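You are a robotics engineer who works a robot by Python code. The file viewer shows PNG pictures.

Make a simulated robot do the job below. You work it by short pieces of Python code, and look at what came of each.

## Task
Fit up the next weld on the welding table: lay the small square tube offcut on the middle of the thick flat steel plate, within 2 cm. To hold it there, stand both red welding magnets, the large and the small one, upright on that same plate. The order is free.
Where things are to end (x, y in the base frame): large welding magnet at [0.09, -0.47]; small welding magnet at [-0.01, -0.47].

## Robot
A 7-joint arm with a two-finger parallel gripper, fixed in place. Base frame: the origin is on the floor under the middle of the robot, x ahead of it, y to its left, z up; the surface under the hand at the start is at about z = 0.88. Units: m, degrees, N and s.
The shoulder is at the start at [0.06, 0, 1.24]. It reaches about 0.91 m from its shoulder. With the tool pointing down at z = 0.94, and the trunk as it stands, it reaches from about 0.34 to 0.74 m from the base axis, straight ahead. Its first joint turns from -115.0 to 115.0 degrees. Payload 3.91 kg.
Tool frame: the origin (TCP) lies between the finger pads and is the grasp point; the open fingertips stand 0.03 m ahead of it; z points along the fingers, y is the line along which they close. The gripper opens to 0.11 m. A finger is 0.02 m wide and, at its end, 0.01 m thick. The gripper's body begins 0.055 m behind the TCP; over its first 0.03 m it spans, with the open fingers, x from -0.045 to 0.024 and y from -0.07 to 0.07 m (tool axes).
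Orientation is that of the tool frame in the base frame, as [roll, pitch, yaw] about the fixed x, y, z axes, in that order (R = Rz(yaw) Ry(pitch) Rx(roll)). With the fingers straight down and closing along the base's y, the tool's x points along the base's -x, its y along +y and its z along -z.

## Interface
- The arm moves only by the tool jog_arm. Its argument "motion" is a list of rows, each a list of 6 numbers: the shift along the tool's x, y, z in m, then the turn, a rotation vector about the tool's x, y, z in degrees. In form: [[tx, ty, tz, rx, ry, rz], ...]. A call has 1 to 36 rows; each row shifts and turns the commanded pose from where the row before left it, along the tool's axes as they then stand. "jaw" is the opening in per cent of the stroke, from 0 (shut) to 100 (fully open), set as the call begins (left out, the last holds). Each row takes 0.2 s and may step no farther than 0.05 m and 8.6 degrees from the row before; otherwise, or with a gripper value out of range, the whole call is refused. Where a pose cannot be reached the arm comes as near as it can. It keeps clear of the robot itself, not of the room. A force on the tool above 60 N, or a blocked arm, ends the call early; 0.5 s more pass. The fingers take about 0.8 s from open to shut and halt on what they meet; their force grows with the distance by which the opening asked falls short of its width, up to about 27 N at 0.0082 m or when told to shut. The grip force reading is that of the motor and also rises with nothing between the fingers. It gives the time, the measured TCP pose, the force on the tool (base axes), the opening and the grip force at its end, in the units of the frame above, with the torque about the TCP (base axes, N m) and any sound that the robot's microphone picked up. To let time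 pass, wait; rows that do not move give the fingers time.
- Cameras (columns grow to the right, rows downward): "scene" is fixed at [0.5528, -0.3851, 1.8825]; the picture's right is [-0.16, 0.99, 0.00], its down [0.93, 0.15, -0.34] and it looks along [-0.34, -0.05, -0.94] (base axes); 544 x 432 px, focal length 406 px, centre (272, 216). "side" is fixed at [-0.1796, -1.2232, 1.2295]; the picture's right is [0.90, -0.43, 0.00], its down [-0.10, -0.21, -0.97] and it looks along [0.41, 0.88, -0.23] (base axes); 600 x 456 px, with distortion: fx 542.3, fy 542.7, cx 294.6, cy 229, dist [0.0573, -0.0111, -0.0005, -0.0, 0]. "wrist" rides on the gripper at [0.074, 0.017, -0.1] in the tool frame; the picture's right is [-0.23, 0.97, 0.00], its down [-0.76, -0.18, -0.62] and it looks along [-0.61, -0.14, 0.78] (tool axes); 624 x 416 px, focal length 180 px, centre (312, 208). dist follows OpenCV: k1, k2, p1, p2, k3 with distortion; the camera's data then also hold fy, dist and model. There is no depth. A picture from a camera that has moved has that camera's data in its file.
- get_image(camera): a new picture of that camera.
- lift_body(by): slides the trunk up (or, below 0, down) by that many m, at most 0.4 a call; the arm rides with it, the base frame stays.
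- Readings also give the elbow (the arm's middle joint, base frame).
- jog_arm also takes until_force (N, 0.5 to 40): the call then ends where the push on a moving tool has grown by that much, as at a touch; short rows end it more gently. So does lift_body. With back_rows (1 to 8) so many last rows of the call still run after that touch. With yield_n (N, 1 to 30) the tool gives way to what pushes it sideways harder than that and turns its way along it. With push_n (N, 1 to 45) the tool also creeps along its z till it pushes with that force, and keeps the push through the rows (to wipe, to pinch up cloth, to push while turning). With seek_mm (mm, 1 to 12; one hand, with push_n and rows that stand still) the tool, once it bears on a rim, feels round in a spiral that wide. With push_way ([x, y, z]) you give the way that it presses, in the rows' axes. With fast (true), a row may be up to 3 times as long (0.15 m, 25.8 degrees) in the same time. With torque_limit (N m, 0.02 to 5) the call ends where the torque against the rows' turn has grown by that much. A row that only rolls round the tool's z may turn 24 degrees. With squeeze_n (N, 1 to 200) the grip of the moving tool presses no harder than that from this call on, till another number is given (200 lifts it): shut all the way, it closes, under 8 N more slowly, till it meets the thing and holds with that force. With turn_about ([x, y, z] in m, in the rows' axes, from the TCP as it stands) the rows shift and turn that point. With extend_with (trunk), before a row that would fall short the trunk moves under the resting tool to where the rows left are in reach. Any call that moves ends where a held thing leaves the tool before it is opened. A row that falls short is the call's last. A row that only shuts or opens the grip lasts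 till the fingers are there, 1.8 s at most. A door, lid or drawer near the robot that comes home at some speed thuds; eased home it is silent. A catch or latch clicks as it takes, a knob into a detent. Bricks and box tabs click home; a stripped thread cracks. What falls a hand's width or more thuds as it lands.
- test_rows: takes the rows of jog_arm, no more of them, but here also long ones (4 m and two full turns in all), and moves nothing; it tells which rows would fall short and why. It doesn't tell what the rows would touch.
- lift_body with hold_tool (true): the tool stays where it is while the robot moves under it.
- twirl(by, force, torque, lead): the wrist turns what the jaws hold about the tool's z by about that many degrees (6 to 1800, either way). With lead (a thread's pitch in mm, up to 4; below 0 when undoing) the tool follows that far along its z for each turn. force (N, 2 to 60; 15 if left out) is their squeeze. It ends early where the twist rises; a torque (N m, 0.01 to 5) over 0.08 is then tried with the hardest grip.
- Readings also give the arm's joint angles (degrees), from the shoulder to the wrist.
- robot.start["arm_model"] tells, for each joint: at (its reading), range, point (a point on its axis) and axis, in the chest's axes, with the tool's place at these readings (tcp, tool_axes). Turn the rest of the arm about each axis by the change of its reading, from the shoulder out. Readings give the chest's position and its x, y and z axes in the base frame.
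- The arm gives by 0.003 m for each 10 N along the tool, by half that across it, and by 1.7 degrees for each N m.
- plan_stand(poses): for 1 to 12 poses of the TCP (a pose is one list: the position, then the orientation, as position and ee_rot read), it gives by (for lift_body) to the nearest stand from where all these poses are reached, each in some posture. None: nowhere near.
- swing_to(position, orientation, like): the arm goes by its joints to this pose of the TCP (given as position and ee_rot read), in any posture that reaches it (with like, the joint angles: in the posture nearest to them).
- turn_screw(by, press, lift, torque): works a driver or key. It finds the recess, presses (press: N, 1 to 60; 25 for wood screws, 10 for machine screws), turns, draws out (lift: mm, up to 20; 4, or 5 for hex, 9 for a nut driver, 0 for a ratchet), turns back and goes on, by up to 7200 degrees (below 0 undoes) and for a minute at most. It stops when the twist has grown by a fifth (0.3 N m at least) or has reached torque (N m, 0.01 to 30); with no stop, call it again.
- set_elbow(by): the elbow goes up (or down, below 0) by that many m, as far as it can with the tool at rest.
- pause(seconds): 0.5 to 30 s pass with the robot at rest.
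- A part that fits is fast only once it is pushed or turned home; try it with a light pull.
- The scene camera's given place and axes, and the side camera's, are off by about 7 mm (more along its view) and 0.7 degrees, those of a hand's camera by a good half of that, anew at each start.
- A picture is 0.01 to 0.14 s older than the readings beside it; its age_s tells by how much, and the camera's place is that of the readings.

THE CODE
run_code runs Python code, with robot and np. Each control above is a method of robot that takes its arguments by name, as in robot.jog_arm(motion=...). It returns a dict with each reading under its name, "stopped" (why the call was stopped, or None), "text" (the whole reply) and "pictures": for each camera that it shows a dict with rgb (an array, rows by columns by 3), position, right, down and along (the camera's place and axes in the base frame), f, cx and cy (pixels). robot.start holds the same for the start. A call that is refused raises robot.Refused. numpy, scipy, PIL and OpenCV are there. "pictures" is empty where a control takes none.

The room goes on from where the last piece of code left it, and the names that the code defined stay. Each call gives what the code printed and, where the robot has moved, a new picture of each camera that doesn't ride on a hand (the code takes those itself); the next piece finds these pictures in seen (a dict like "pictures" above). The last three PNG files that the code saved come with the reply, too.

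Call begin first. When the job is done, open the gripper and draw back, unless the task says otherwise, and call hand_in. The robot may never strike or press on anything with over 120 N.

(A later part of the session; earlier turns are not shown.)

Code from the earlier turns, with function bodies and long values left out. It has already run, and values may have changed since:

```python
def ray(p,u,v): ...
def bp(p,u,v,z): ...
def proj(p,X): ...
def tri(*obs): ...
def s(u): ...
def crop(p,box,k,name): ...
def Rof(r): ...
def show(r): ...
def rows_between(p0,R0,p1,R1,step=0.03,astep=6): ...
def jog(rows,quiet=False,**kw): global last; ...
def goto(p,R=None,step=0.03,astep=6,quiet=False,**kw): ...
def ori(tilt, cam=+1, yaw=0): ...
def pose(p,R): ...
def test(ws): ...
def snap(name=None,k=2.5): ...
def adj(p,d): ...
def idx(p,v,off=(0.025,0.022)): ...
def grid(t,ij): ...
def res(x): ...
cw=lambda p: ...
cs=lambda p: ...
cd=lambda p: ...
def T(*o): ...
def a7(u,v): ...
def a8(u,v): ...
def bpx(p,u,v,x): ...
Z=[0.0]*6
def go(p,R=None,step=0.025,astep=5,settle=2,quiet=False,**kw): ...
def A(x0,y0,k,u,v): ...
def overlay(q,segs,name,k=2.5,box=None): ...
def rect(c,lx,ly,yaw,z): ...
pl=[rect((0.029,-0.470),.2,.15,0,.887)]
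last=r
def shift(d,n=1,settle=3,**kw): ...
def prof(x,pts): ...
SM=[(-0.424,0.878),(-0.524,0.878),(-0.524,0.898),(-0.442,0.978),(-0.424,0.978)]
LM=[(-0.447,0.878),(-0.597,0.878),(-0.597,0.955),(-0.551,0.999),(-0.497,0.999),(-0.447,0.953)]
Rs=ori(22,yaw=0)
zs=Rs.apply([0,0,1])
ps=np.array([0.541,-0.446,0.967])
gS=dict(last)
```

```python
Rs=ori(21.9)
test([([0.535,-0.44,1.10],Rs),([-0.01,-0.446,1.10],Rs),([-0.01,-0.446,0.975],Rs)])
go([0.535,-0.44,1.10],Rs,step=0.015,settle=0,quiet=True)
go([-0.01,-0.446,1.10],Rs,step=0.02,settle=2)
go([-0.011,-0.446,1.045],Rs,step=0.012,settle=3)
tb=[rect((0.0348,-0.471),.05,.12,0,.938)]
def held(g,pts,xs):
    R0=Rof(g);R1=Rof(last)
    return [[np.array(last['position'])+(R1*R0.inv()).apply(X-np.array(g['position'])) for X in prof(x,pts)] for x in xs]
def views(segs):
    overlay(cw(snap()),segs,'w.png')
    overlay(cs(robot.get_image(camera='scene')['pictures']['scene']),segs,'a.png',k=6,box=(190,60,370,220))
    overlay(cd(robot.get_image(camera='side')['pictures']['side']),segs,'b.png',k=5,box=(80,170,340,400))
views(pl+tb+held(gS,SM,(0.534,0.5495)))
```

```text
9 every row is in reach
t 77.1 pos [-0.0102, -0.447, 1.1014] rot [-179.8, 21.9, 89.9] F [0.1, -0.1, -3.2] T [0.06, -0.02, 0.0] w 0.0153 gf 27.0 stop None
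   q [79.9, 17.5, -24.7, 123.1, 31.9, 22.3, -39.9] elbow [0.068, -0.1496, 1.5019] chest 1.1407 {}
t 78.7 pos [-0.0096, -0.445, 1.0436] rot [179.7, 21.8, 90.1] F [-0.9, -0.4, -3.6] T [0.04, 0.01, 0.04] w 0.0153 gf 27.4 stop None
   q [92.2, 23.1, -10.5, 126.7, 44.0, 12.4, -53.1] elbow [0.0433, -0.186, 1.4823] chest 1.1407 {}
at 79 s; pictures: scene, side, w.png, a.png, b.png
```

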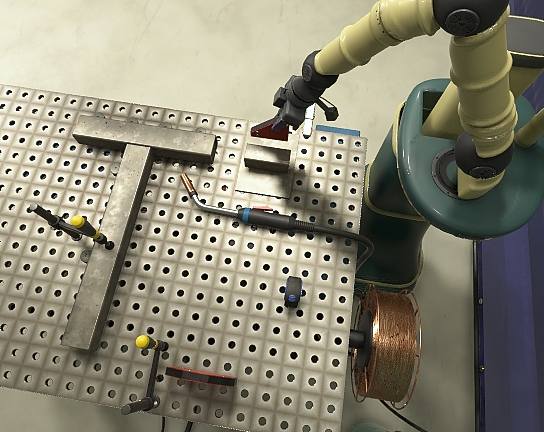

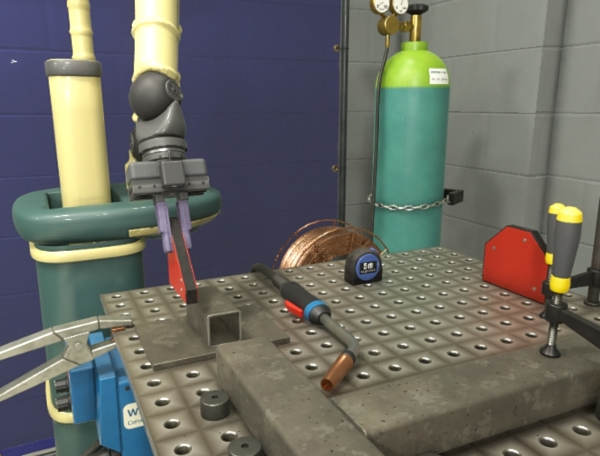

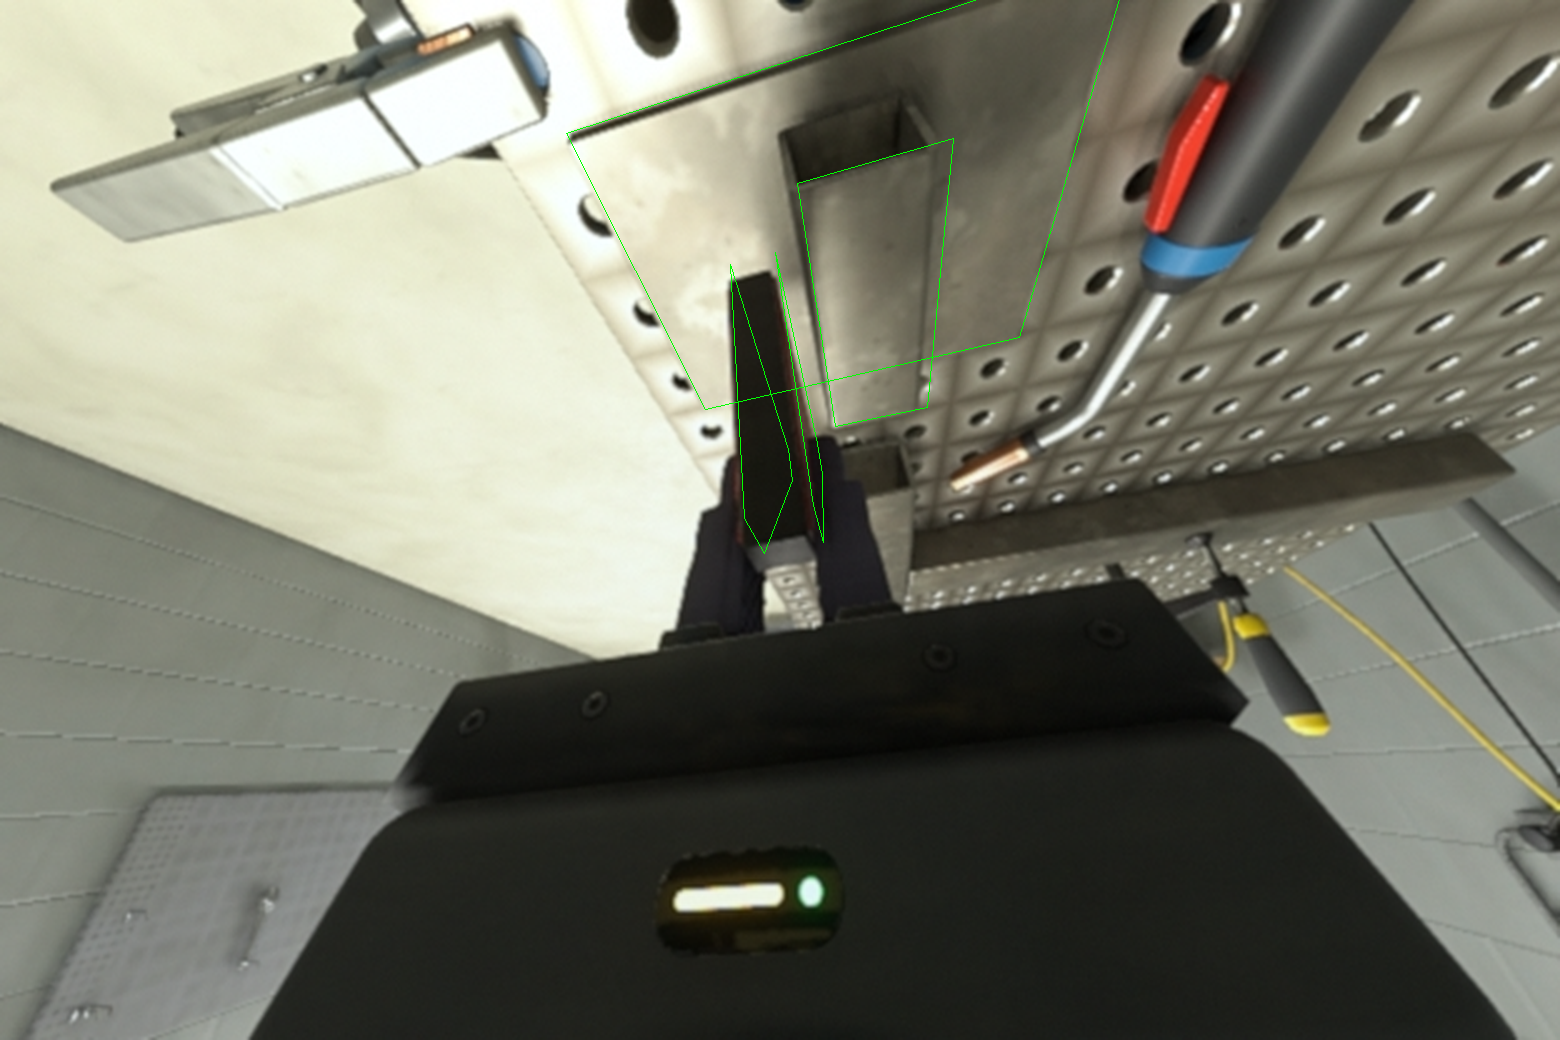

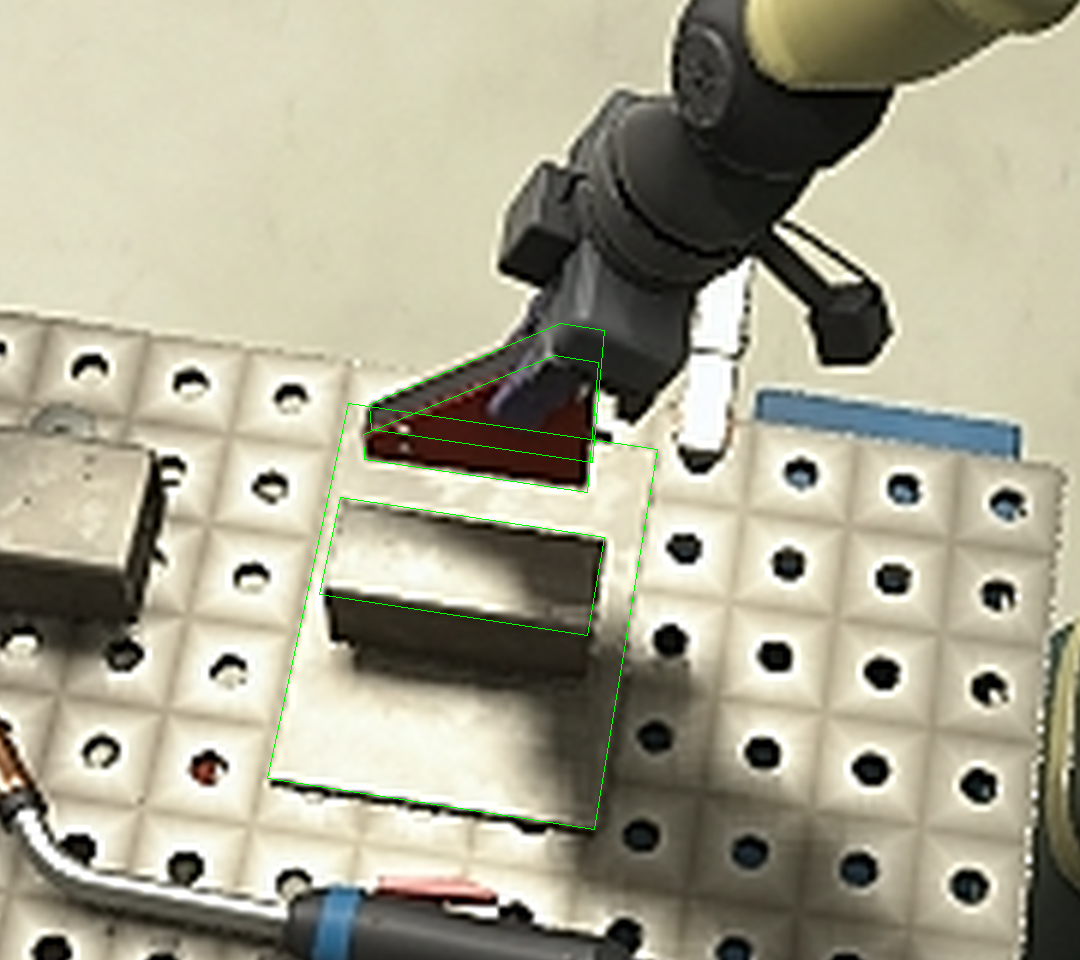

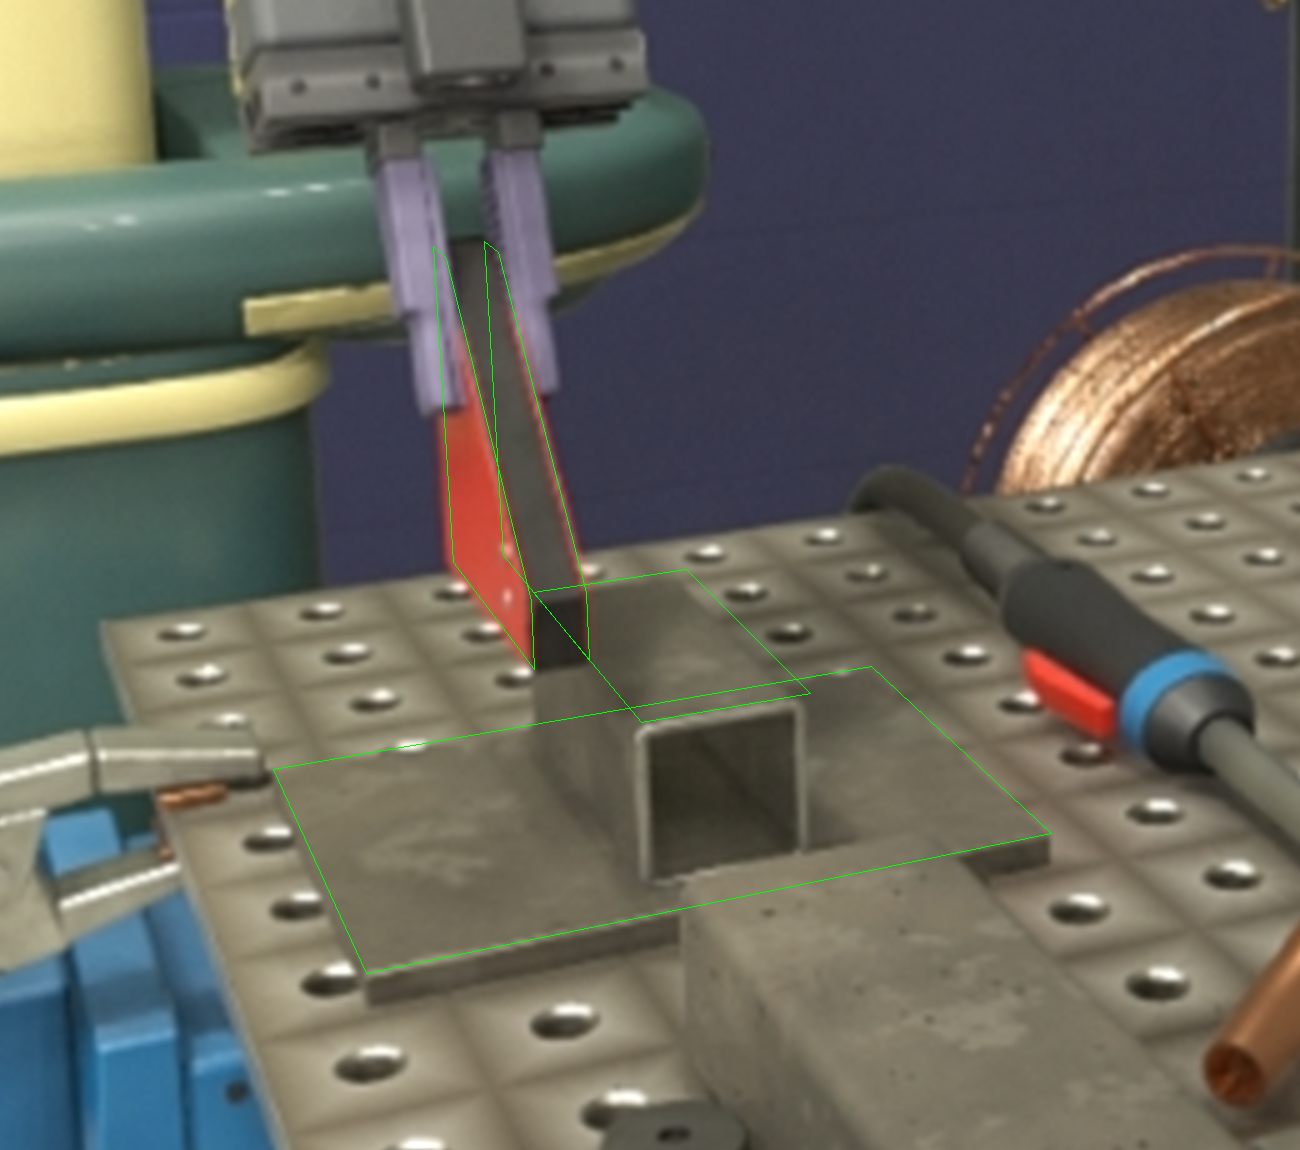

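```python
go([-0.0105,-0.446,1.005],Rs,step=0.005,settle=2,until_force=5)
if not last['stopped']:
    go([-0.010,-0.446,0.985],Rs,step=0.004,settle=3,until_force=5)
if not last['stopped']:
    r=shift([0,0,-0.016],n=8,settle=0,until_force=3)
r=robot.pause(seconds=0.6); last=r; show(r)
views(tb+held(gS,SM,(0.534,0.5495)))
```

```text
t 80.9 pos [-0.0104, -0.4473, 1.0081] rot [-179.8, 21.9, 90.4] F [0.0, 0.8, -4.0] T [0.03, 0.03, 0.06] w 0.0153 gf 26.6 stop None
   q [102.1, 27.9, 1.6, 127.8, 48.7, 4.3, -59.2] elbow [0.0147, -0.2119, 1.4653] chest 1.1407 {}
t 82.9 pos [-0.0088, -0.4477, 0.9842] rot [-179.9, 22.2, 89.8] F [0.2, 0.1, -3.1] T [0.08, 0.02, 0.01] w 0.0153 gf 27.4 stop None
   q [110.0, 31.5, 11.7, 129.0, 48.6, -2.8, -59.9] elbow [-0.015, -0.2227, 1.4548] chest 1.1407 {}
t 84.3 pos [-0.0099, -0.4468, 0.9771] rot [-179.9, 22.2, 89.8] F [0.2, 0.4, -1.9] T [0.07, 0.0, 0.05] w 0.0153 gf 27.5 stop stopped in row 5: the force on the tool changed by as much as was asked; the commanded pose now lies on the row's line, as far along as the tool got
   q [111.6, 32.8, 13.6, 128.9, 47.8, -4.2, -59.7] elbow [-0.0232, -0.2252, 1.4486] chest 1.1407 {}
t 84.9 pos [-0.0098, -0.4468, 0.9771] rot [-179.9, 22.2, 89.8] F [-0.2, -0.3, -3.1] T [0.07, -0.01, 0.01] w 0.0153 gf 26.8 stop None
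   q [111.5, 32.8, 13.5, 128.9, 47.8, -4.2, -59.7] elbow [-0.0165, -0.227, 1.4436] chest 1.1407 {}
at 85 s; pictures: scene, side, w.png, a.png, b.png
```

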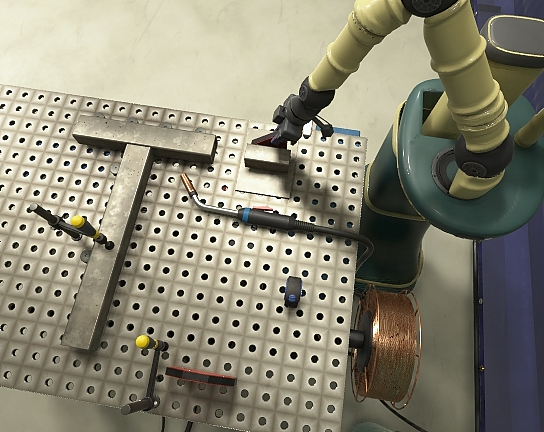

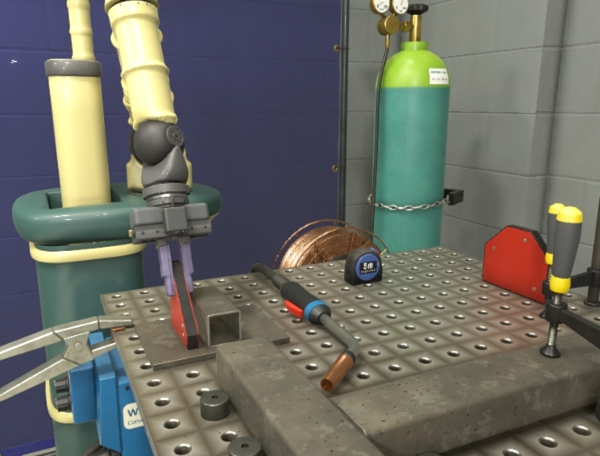

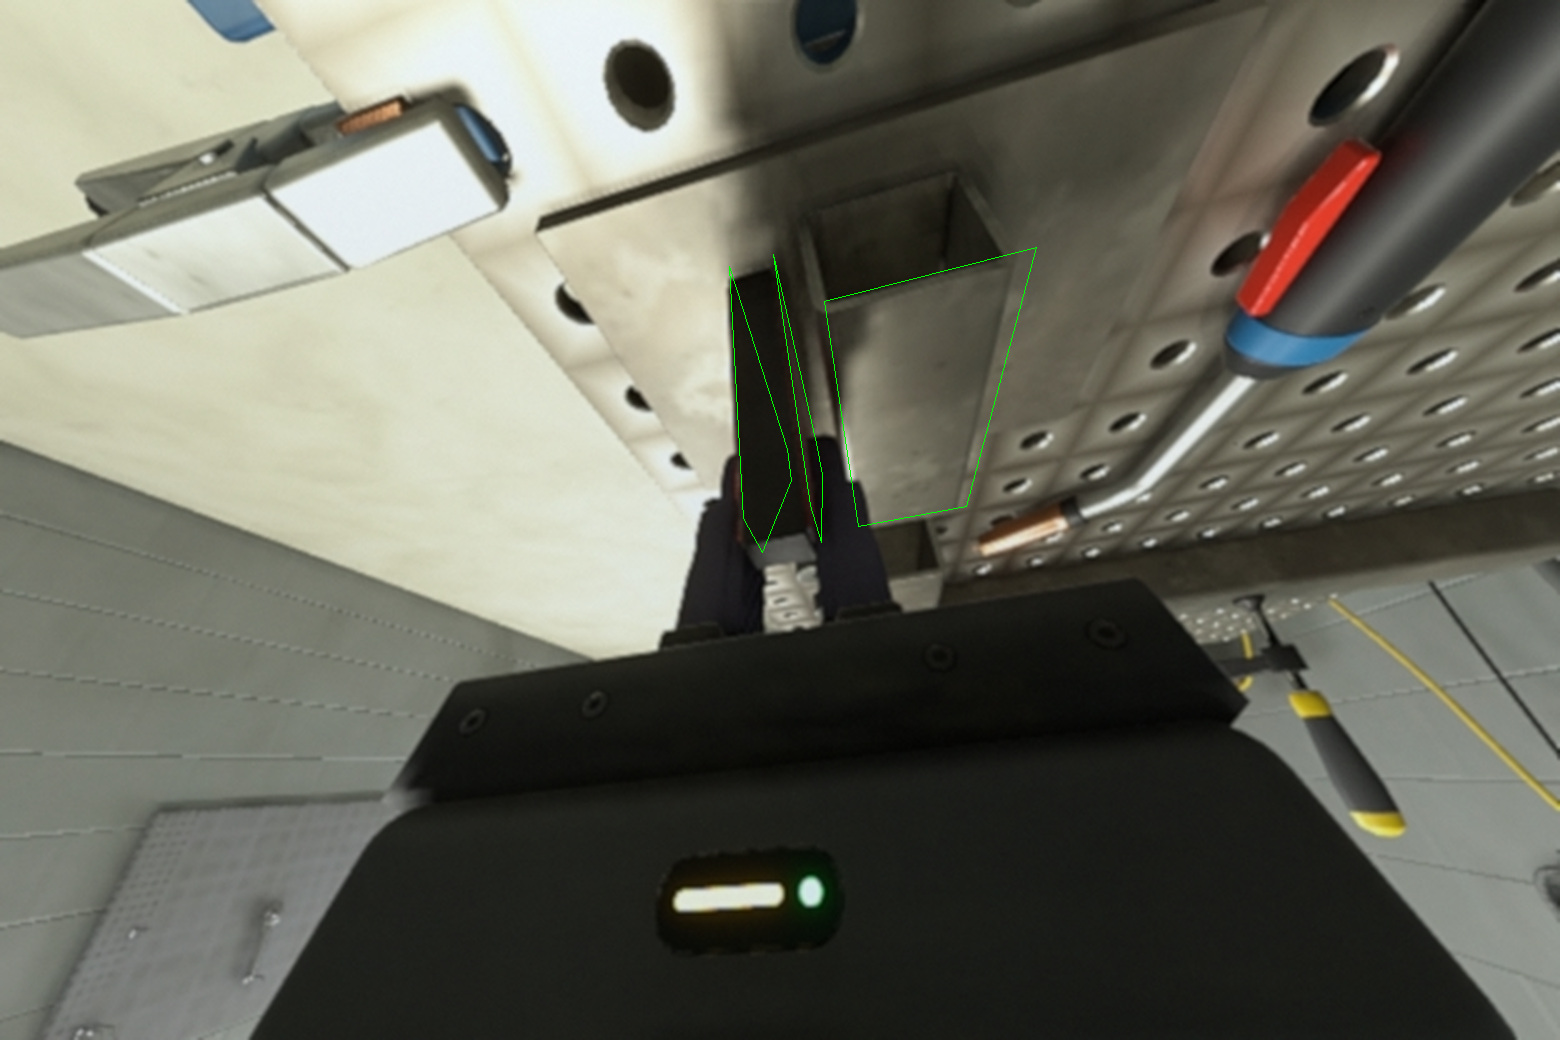

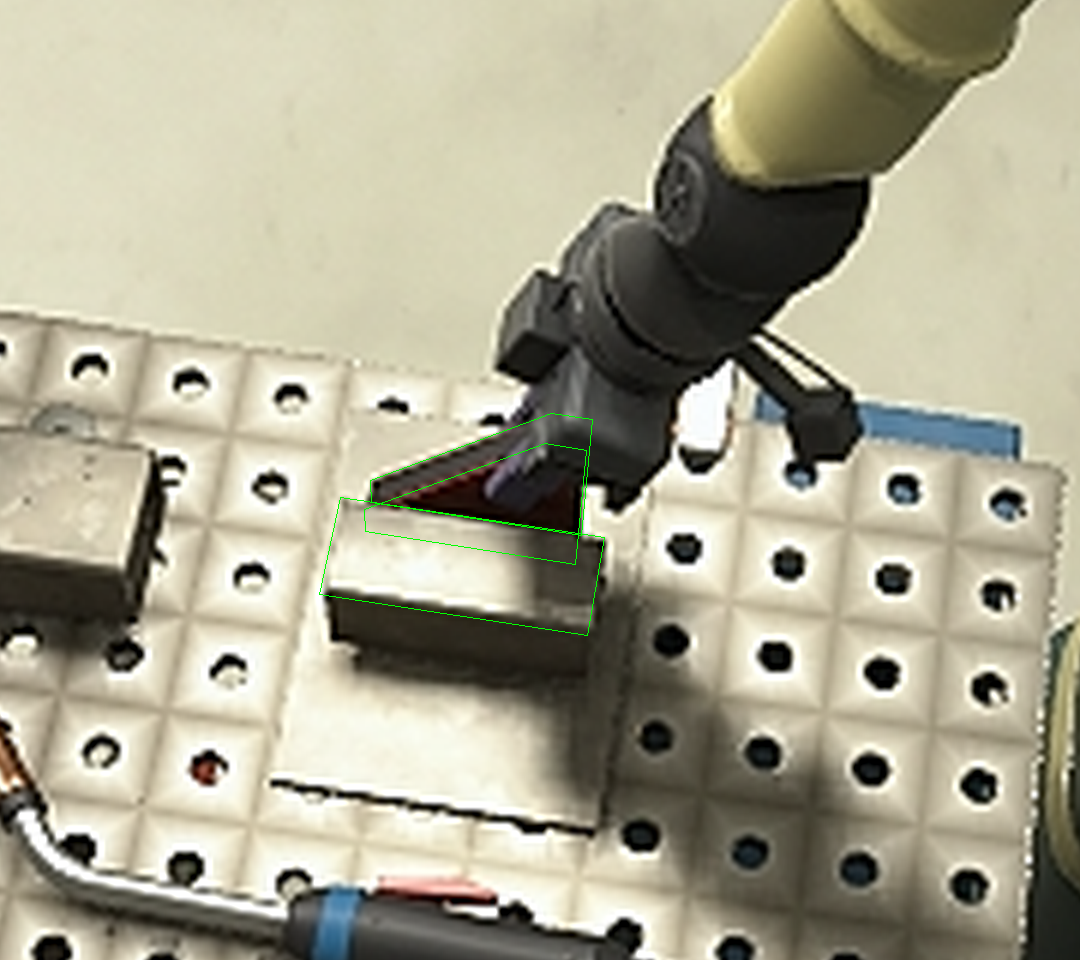

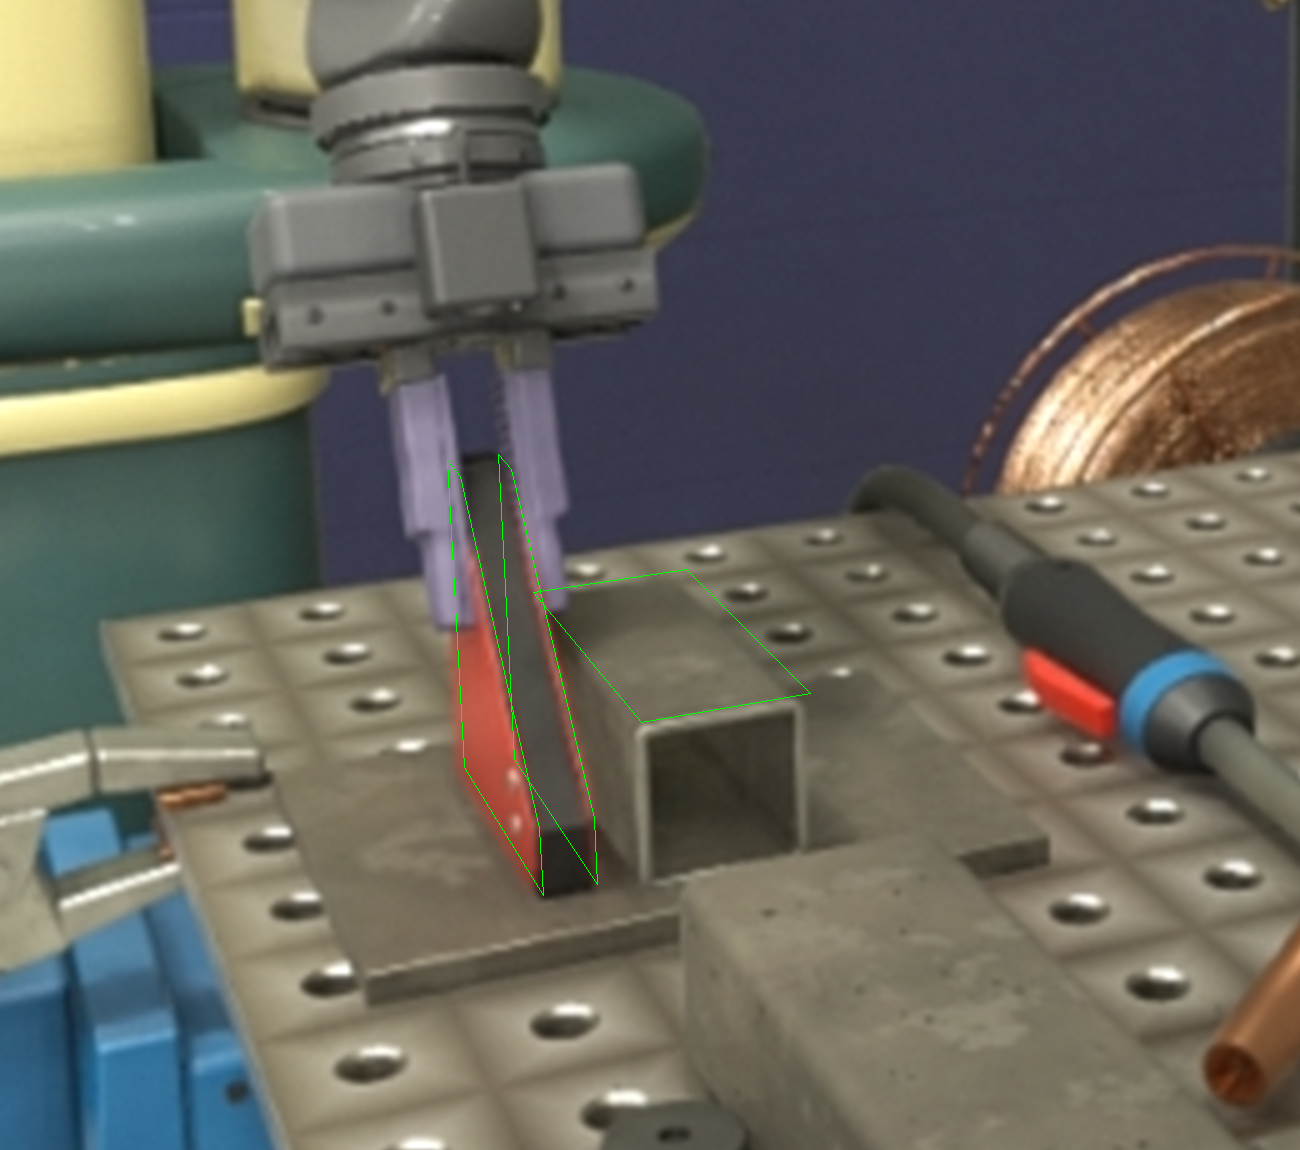

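```python
for i in range(5):
    r=shift([0,0,-0.001],settle=4); print(r['mean force'])
    if r['mean force'][2]>-0.3: break
if r['mean force'][2]>-0.3:
    jog([Z]*5,jaw=30)
    views([])
```

```text
t 86.0 pos [-0.0098, -0.4468, 0.9771] rot [-179.9, 22.2, 89.8] F [-0.8, 0.8, -2.5] T [0.1, -0.01, -0.01] w 0.0153 gf 26.9 stop None
   q [111.5, 32.8, 13.5, 128.9, 47.8, -4.2, -59.7] elbow [-0.0165, -0.227, 1.4436] chest 1.1407 {}
[-0.28, -0.28, -1.95]
t 87.1 pos [-0.0093, -0.4449, 0.9775] rot [-179.9, 22.3, 89.8] F [-0.4, -1.0, 1.3] T [0.03, -0.04, -0.02] w 0.0153 gf 27.1 stop None
   q [112.1, 32.8, 14.1, 129.1, 47.6, -4.5, -59.6] elbow [-0.0235, -0.2287, 1.4486] chest 1.1407 {}
[-0.07, -1.19, 1.24]
t 89.3 pos [-0.0092, -0.4446, 0.9771] rot [-179.9, 22.1, 89.8] F [0.3, 0.0, -0.2] T [0.02, 0.02, 0.0] w 0.0336 gf 0.1 stop None
   q [111.7, 32.8, 13.7, 129.0, 47.7, -4.3, -59.6] elbow [-0.023, -0.2275, 1.4476] chest 1.1407 {}
at 89 s; pictures: scene, side, w.png, a.png, b.png
```

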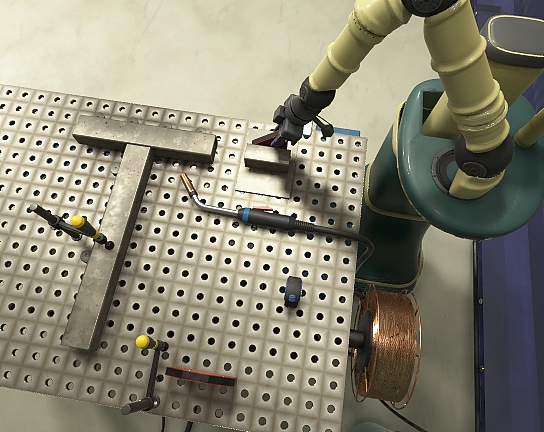

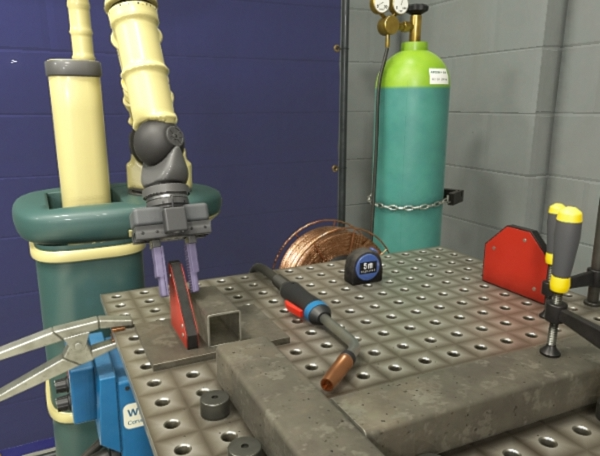

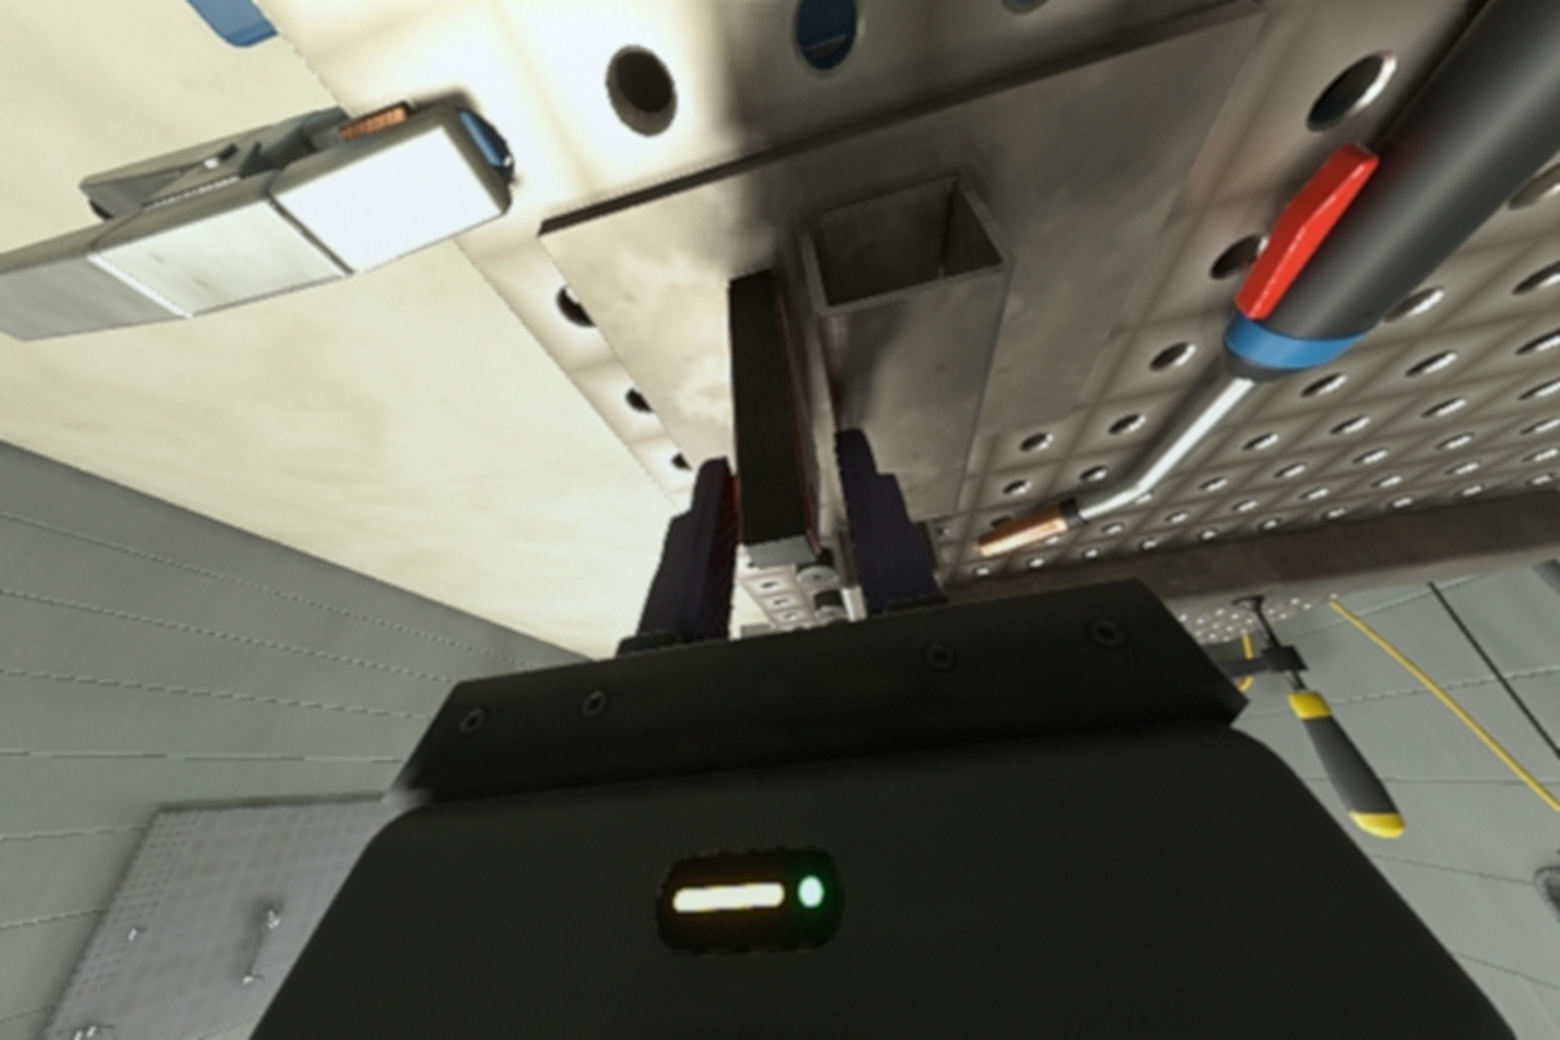

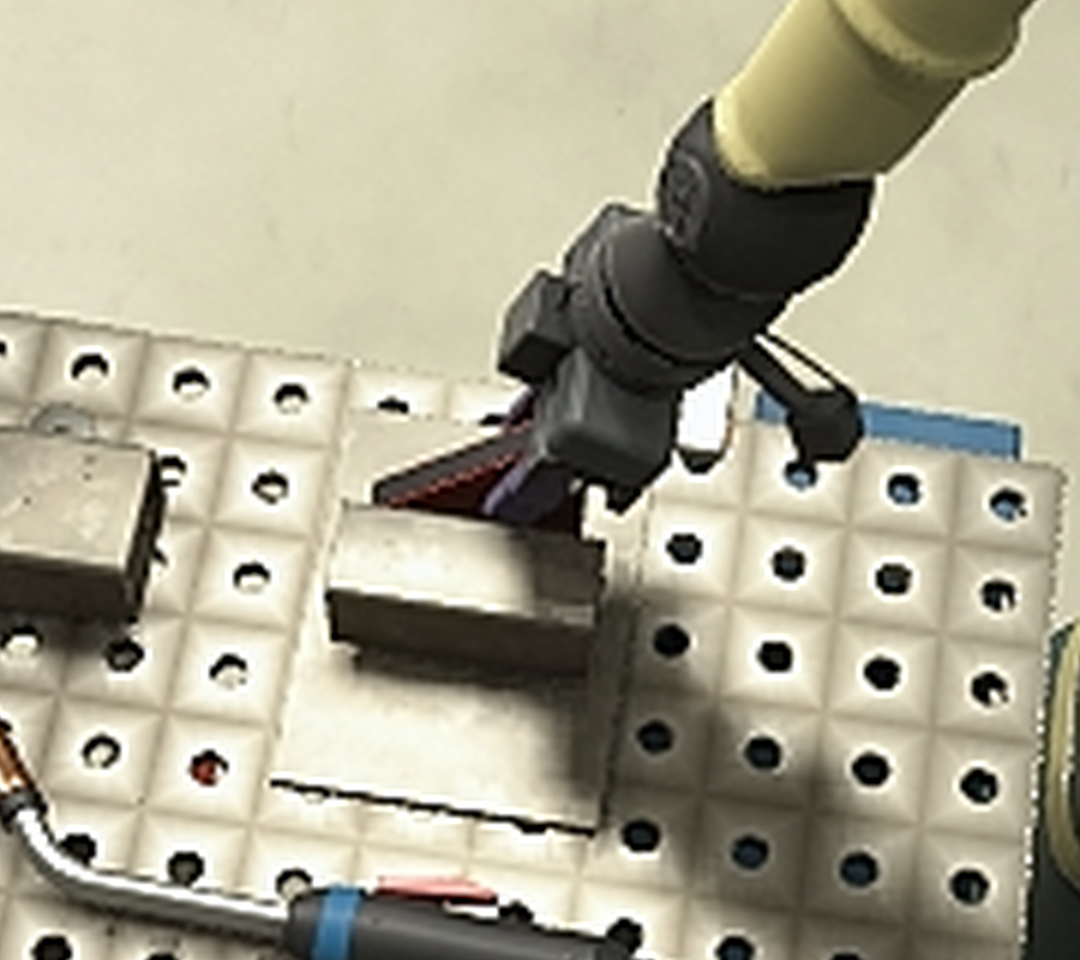

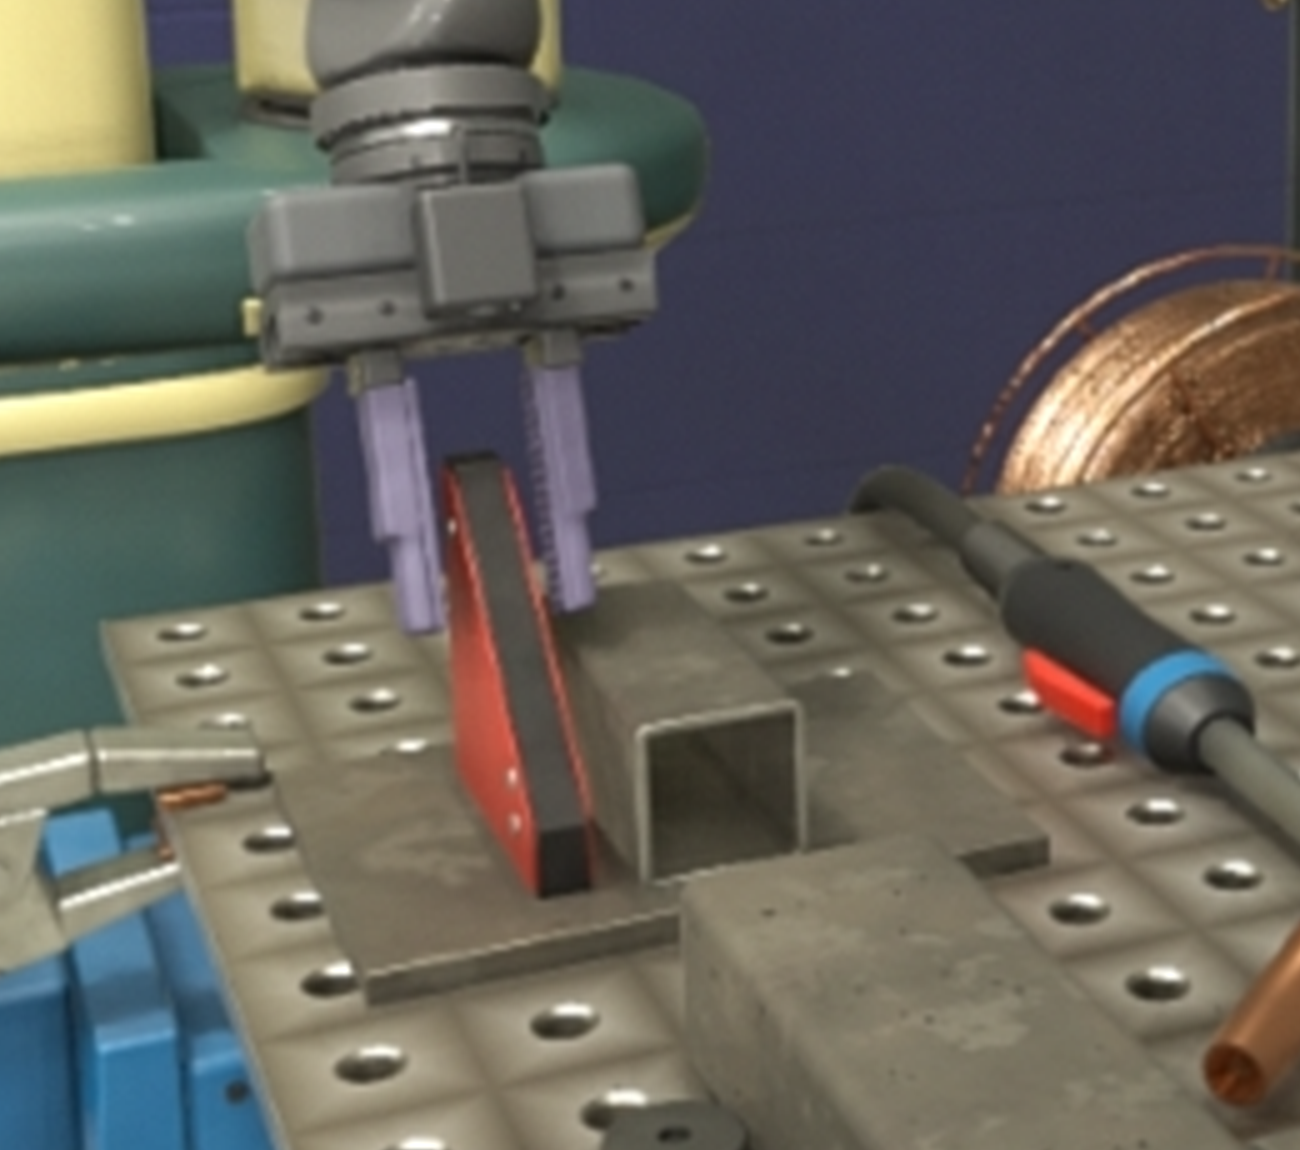

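```python
shift([0,0.004,0.02],n=5,settle=0,jaw=42,quiet=True)
shift([0,0.006,0.06],n=8,settle=2)
go([0.03,-0.44,1.10],Rs,step=0.015,settle=2)
for tilt in (32,36,40,45):
    R=ori(tilt,yaw=0.5); z=R.apply([0,0,1]); pL=np.array([0.602,-0.510,0.969])
    print(tilt); test([([0.3,-0.42,1.10],R),([0.58,-0.42,1.07],R),(pL-0.08*z,R),(pL,R),(pL+[0,0,0.02],R),([0.58,-0.44,1.07],R),([0.09,-0.458,1.09],R),([0.09,-0.458,0.978],R)])
```

```text
t 92.7 pos [-0.0098, -0.4364, 1.0546] rot [-179.9, 22.1, 89.8] F [-0.4, -0.2, 0.3] T [0.01, 0.0, -0.02] w 0.0463 gf 0.1 stop None
   q [90.8, 20.7, -12.3, 128.3, 42.0, 12.7, -51.0] elbow [0.0506, -0.1712, 1.4937] chest 1.142 {}
t 94.2 pos [0.0289, -0.4383, 1.1014] rot [-179.9, 22.1, 89.8] F [0.2, 0.2, -0.4] T [-0.03, 0.01, 0.0] w 0.0463 gf 0.0 stop None
   q [71.5, 16.1, -27.3, 125.7, 29.0, 20.0, -31.9] elbow [0.0865, -0.1387, 1.505] chest 1.142 {}
32
16 every row is in reach
36
16 every row is in reach
40
16 every row is in reach
45
16 every row is in reach
at 94 s; pictures: scene, side
```

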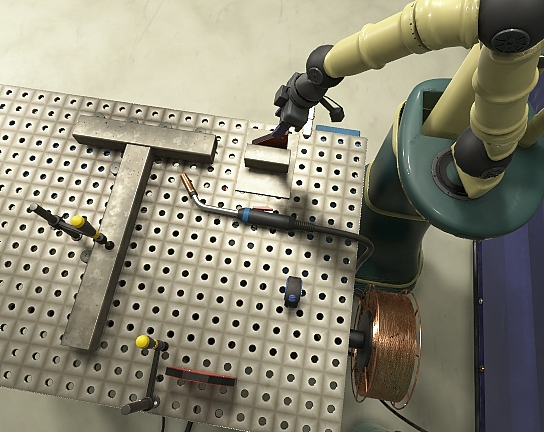

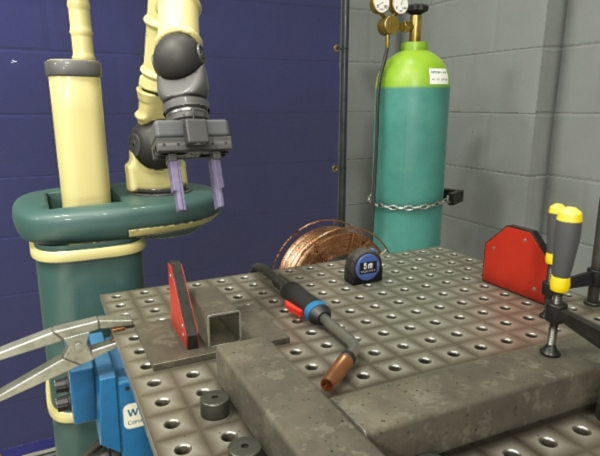

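```python
RL=ori(36,yaw=0.5); zL=RL.apply([0,0,1]); pL=np.array([0.602,-0.511,0.969])
go([0.3,-0.42,1.10],ori(28),settle=0,quiet=True)
go([0.58,-0.42,1.07],RL,settle=0,quiet=True)
go(pL-0.085*zL,RL,step=0.012,settle=4)
overlay(cw(snap()),[prof(0.594,LM),prof(0.609,LM)],'w.png')
overlay(cs(robot.get_image(camera='scene')['pictures']['scene']),[prof(0.594,LM),prof(0.609,LM)],'a.png',k=7,box=(120,310,290,430))
```

```text
t 101.7 pos [0.6001, -0.4604, 1.0375] rot [179.9, 35.9, 90.4] F [0.2, -0.4, 0.2] T [0.02, -0.02, -0.02] w 0.0463 gf 0.0 stop None
   q [10.4, 66.9, -53.6, 61.7, 25.0, 44.1, 45.3] elbow [0.4138, -0.0947, 1.2745] chest 1.1425 {}
at 102 s; pictures: scene, side, w.png, a.png
```

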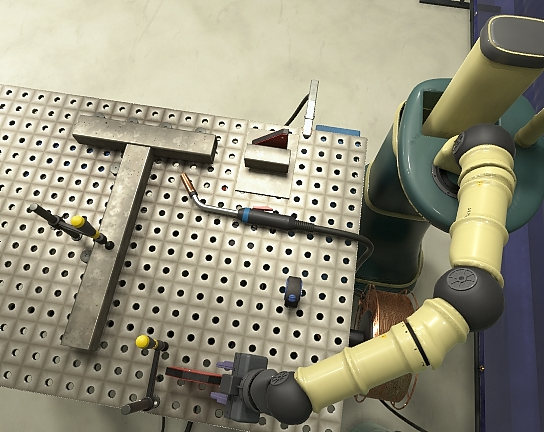

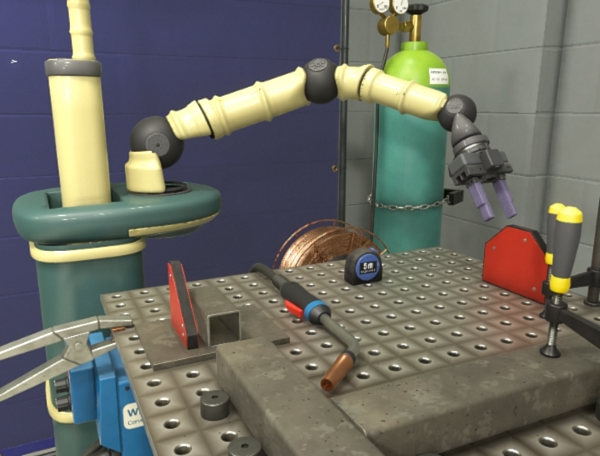

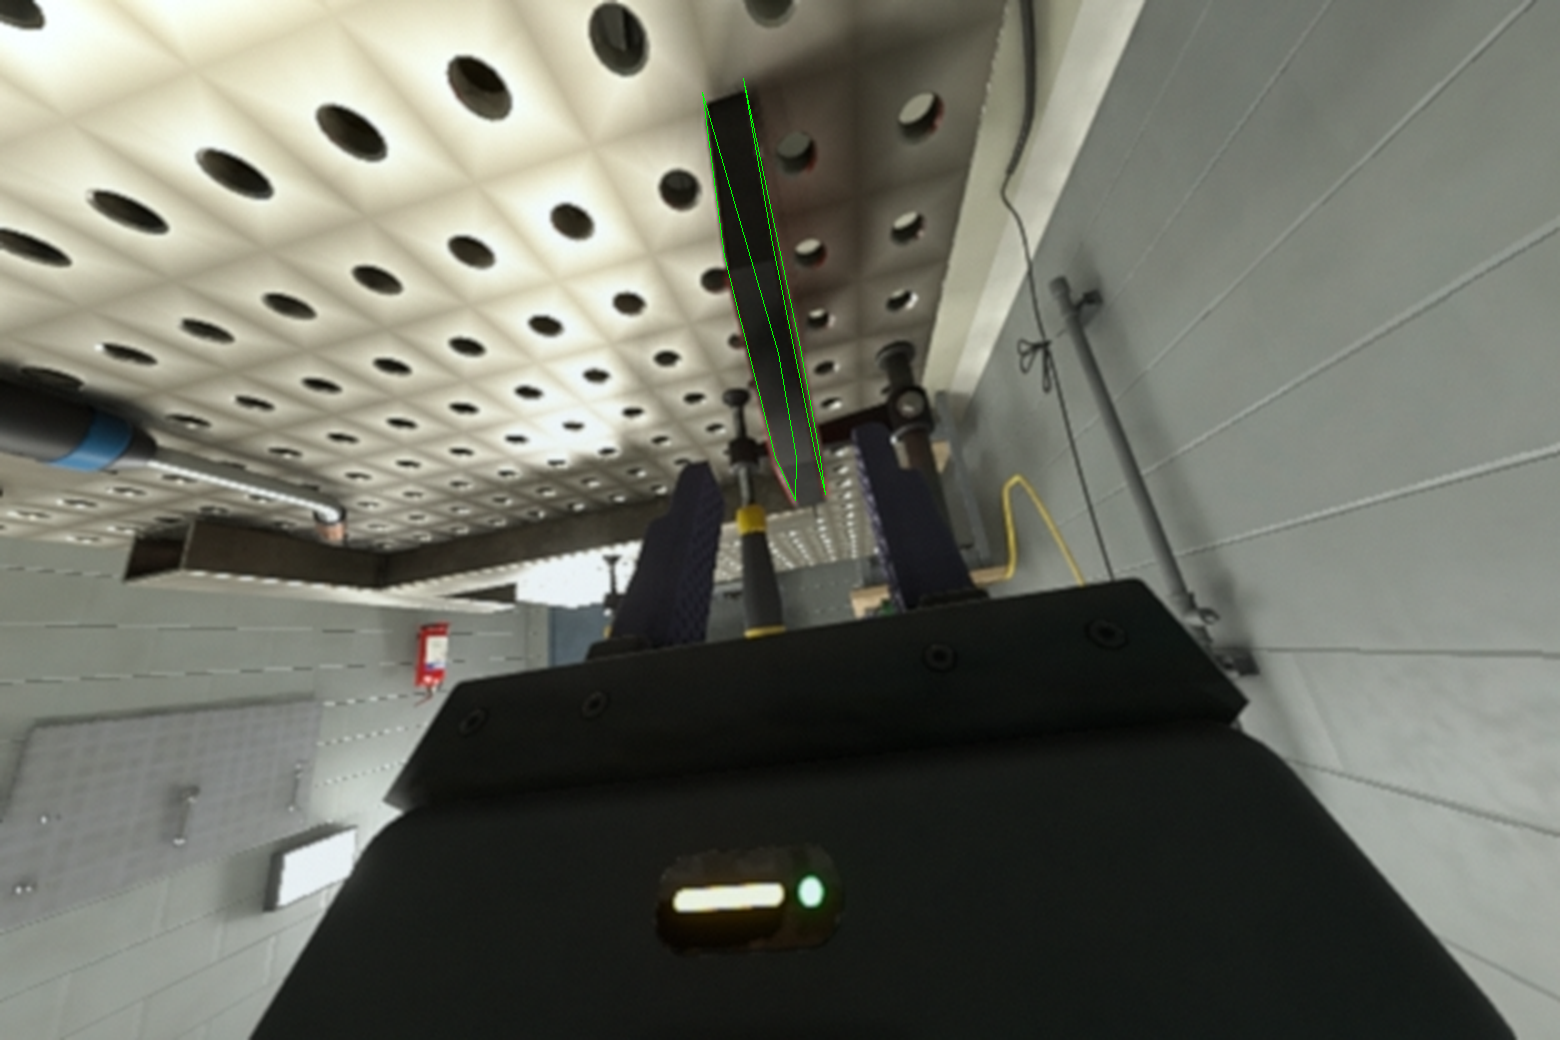

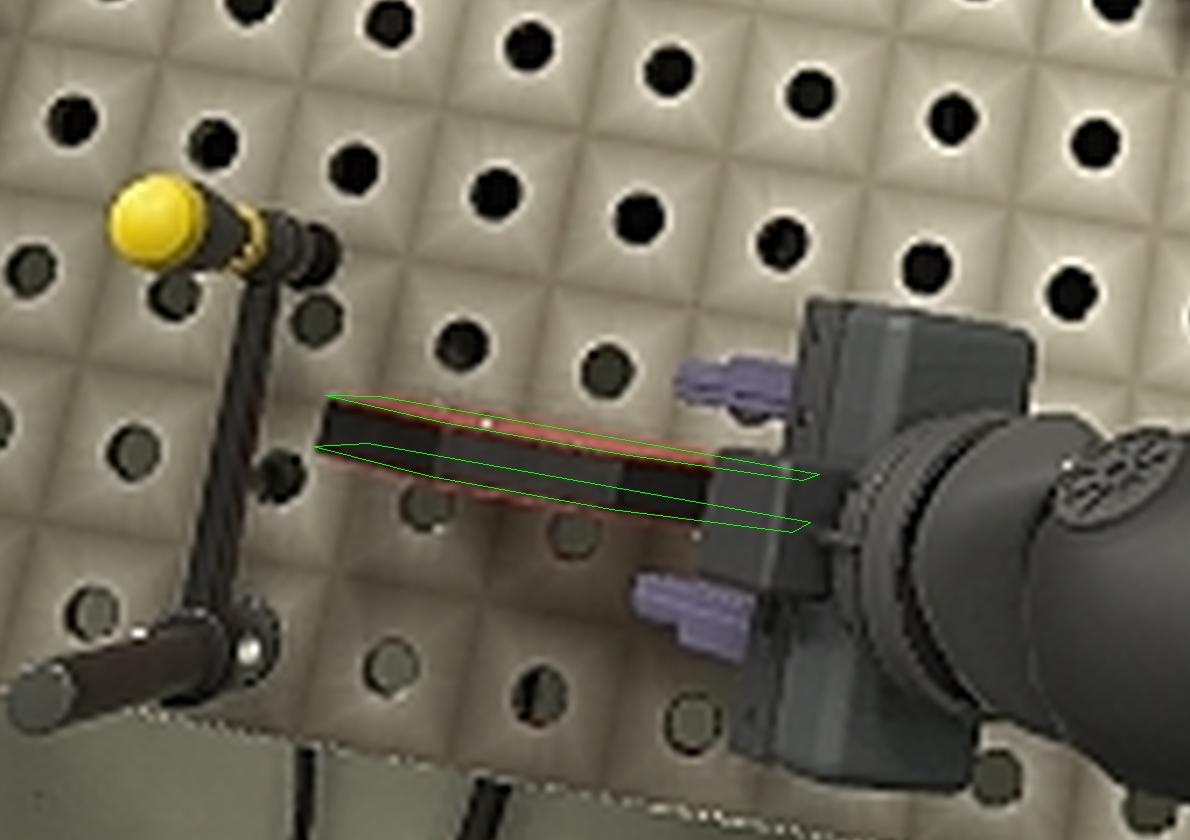

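```python
pL=np.array([0.6015,-0.513,0.969])
go(pL,RL,step=0.008,settle=3,until_force=6)
if not last['stopped']:
    e=pL-np.array(last['position'])
    if np.linalg.norm(e)>0.0012: shift(e*0.7)
overlay(cw(snap()),[prof(0.594,LM),prof(0.609,LM)],'w.png')
overlay(cs(robot.get_image(camera='scene')['pictures']['scene']),[],'a.png',k=7,box=(120,310,290,430))
```

```text
t 105.9 pos [0.6023, -0.5138, 0.9688] rot [179.9, 35.9, 90.4] F [-0.1, 0.5, 0.3] T [-0.03, -0.01, 0.02] w 0.0463 gf 0.0 stop None
   q [19.3, 76.6, -51.2, 48.7, 26.0, 44.0, 47.1] elbow [0.4097, -0.1521, 1.2059] chest 1.1425 {}
at 106 s; pictures: scene, side, w.png, a.png
```

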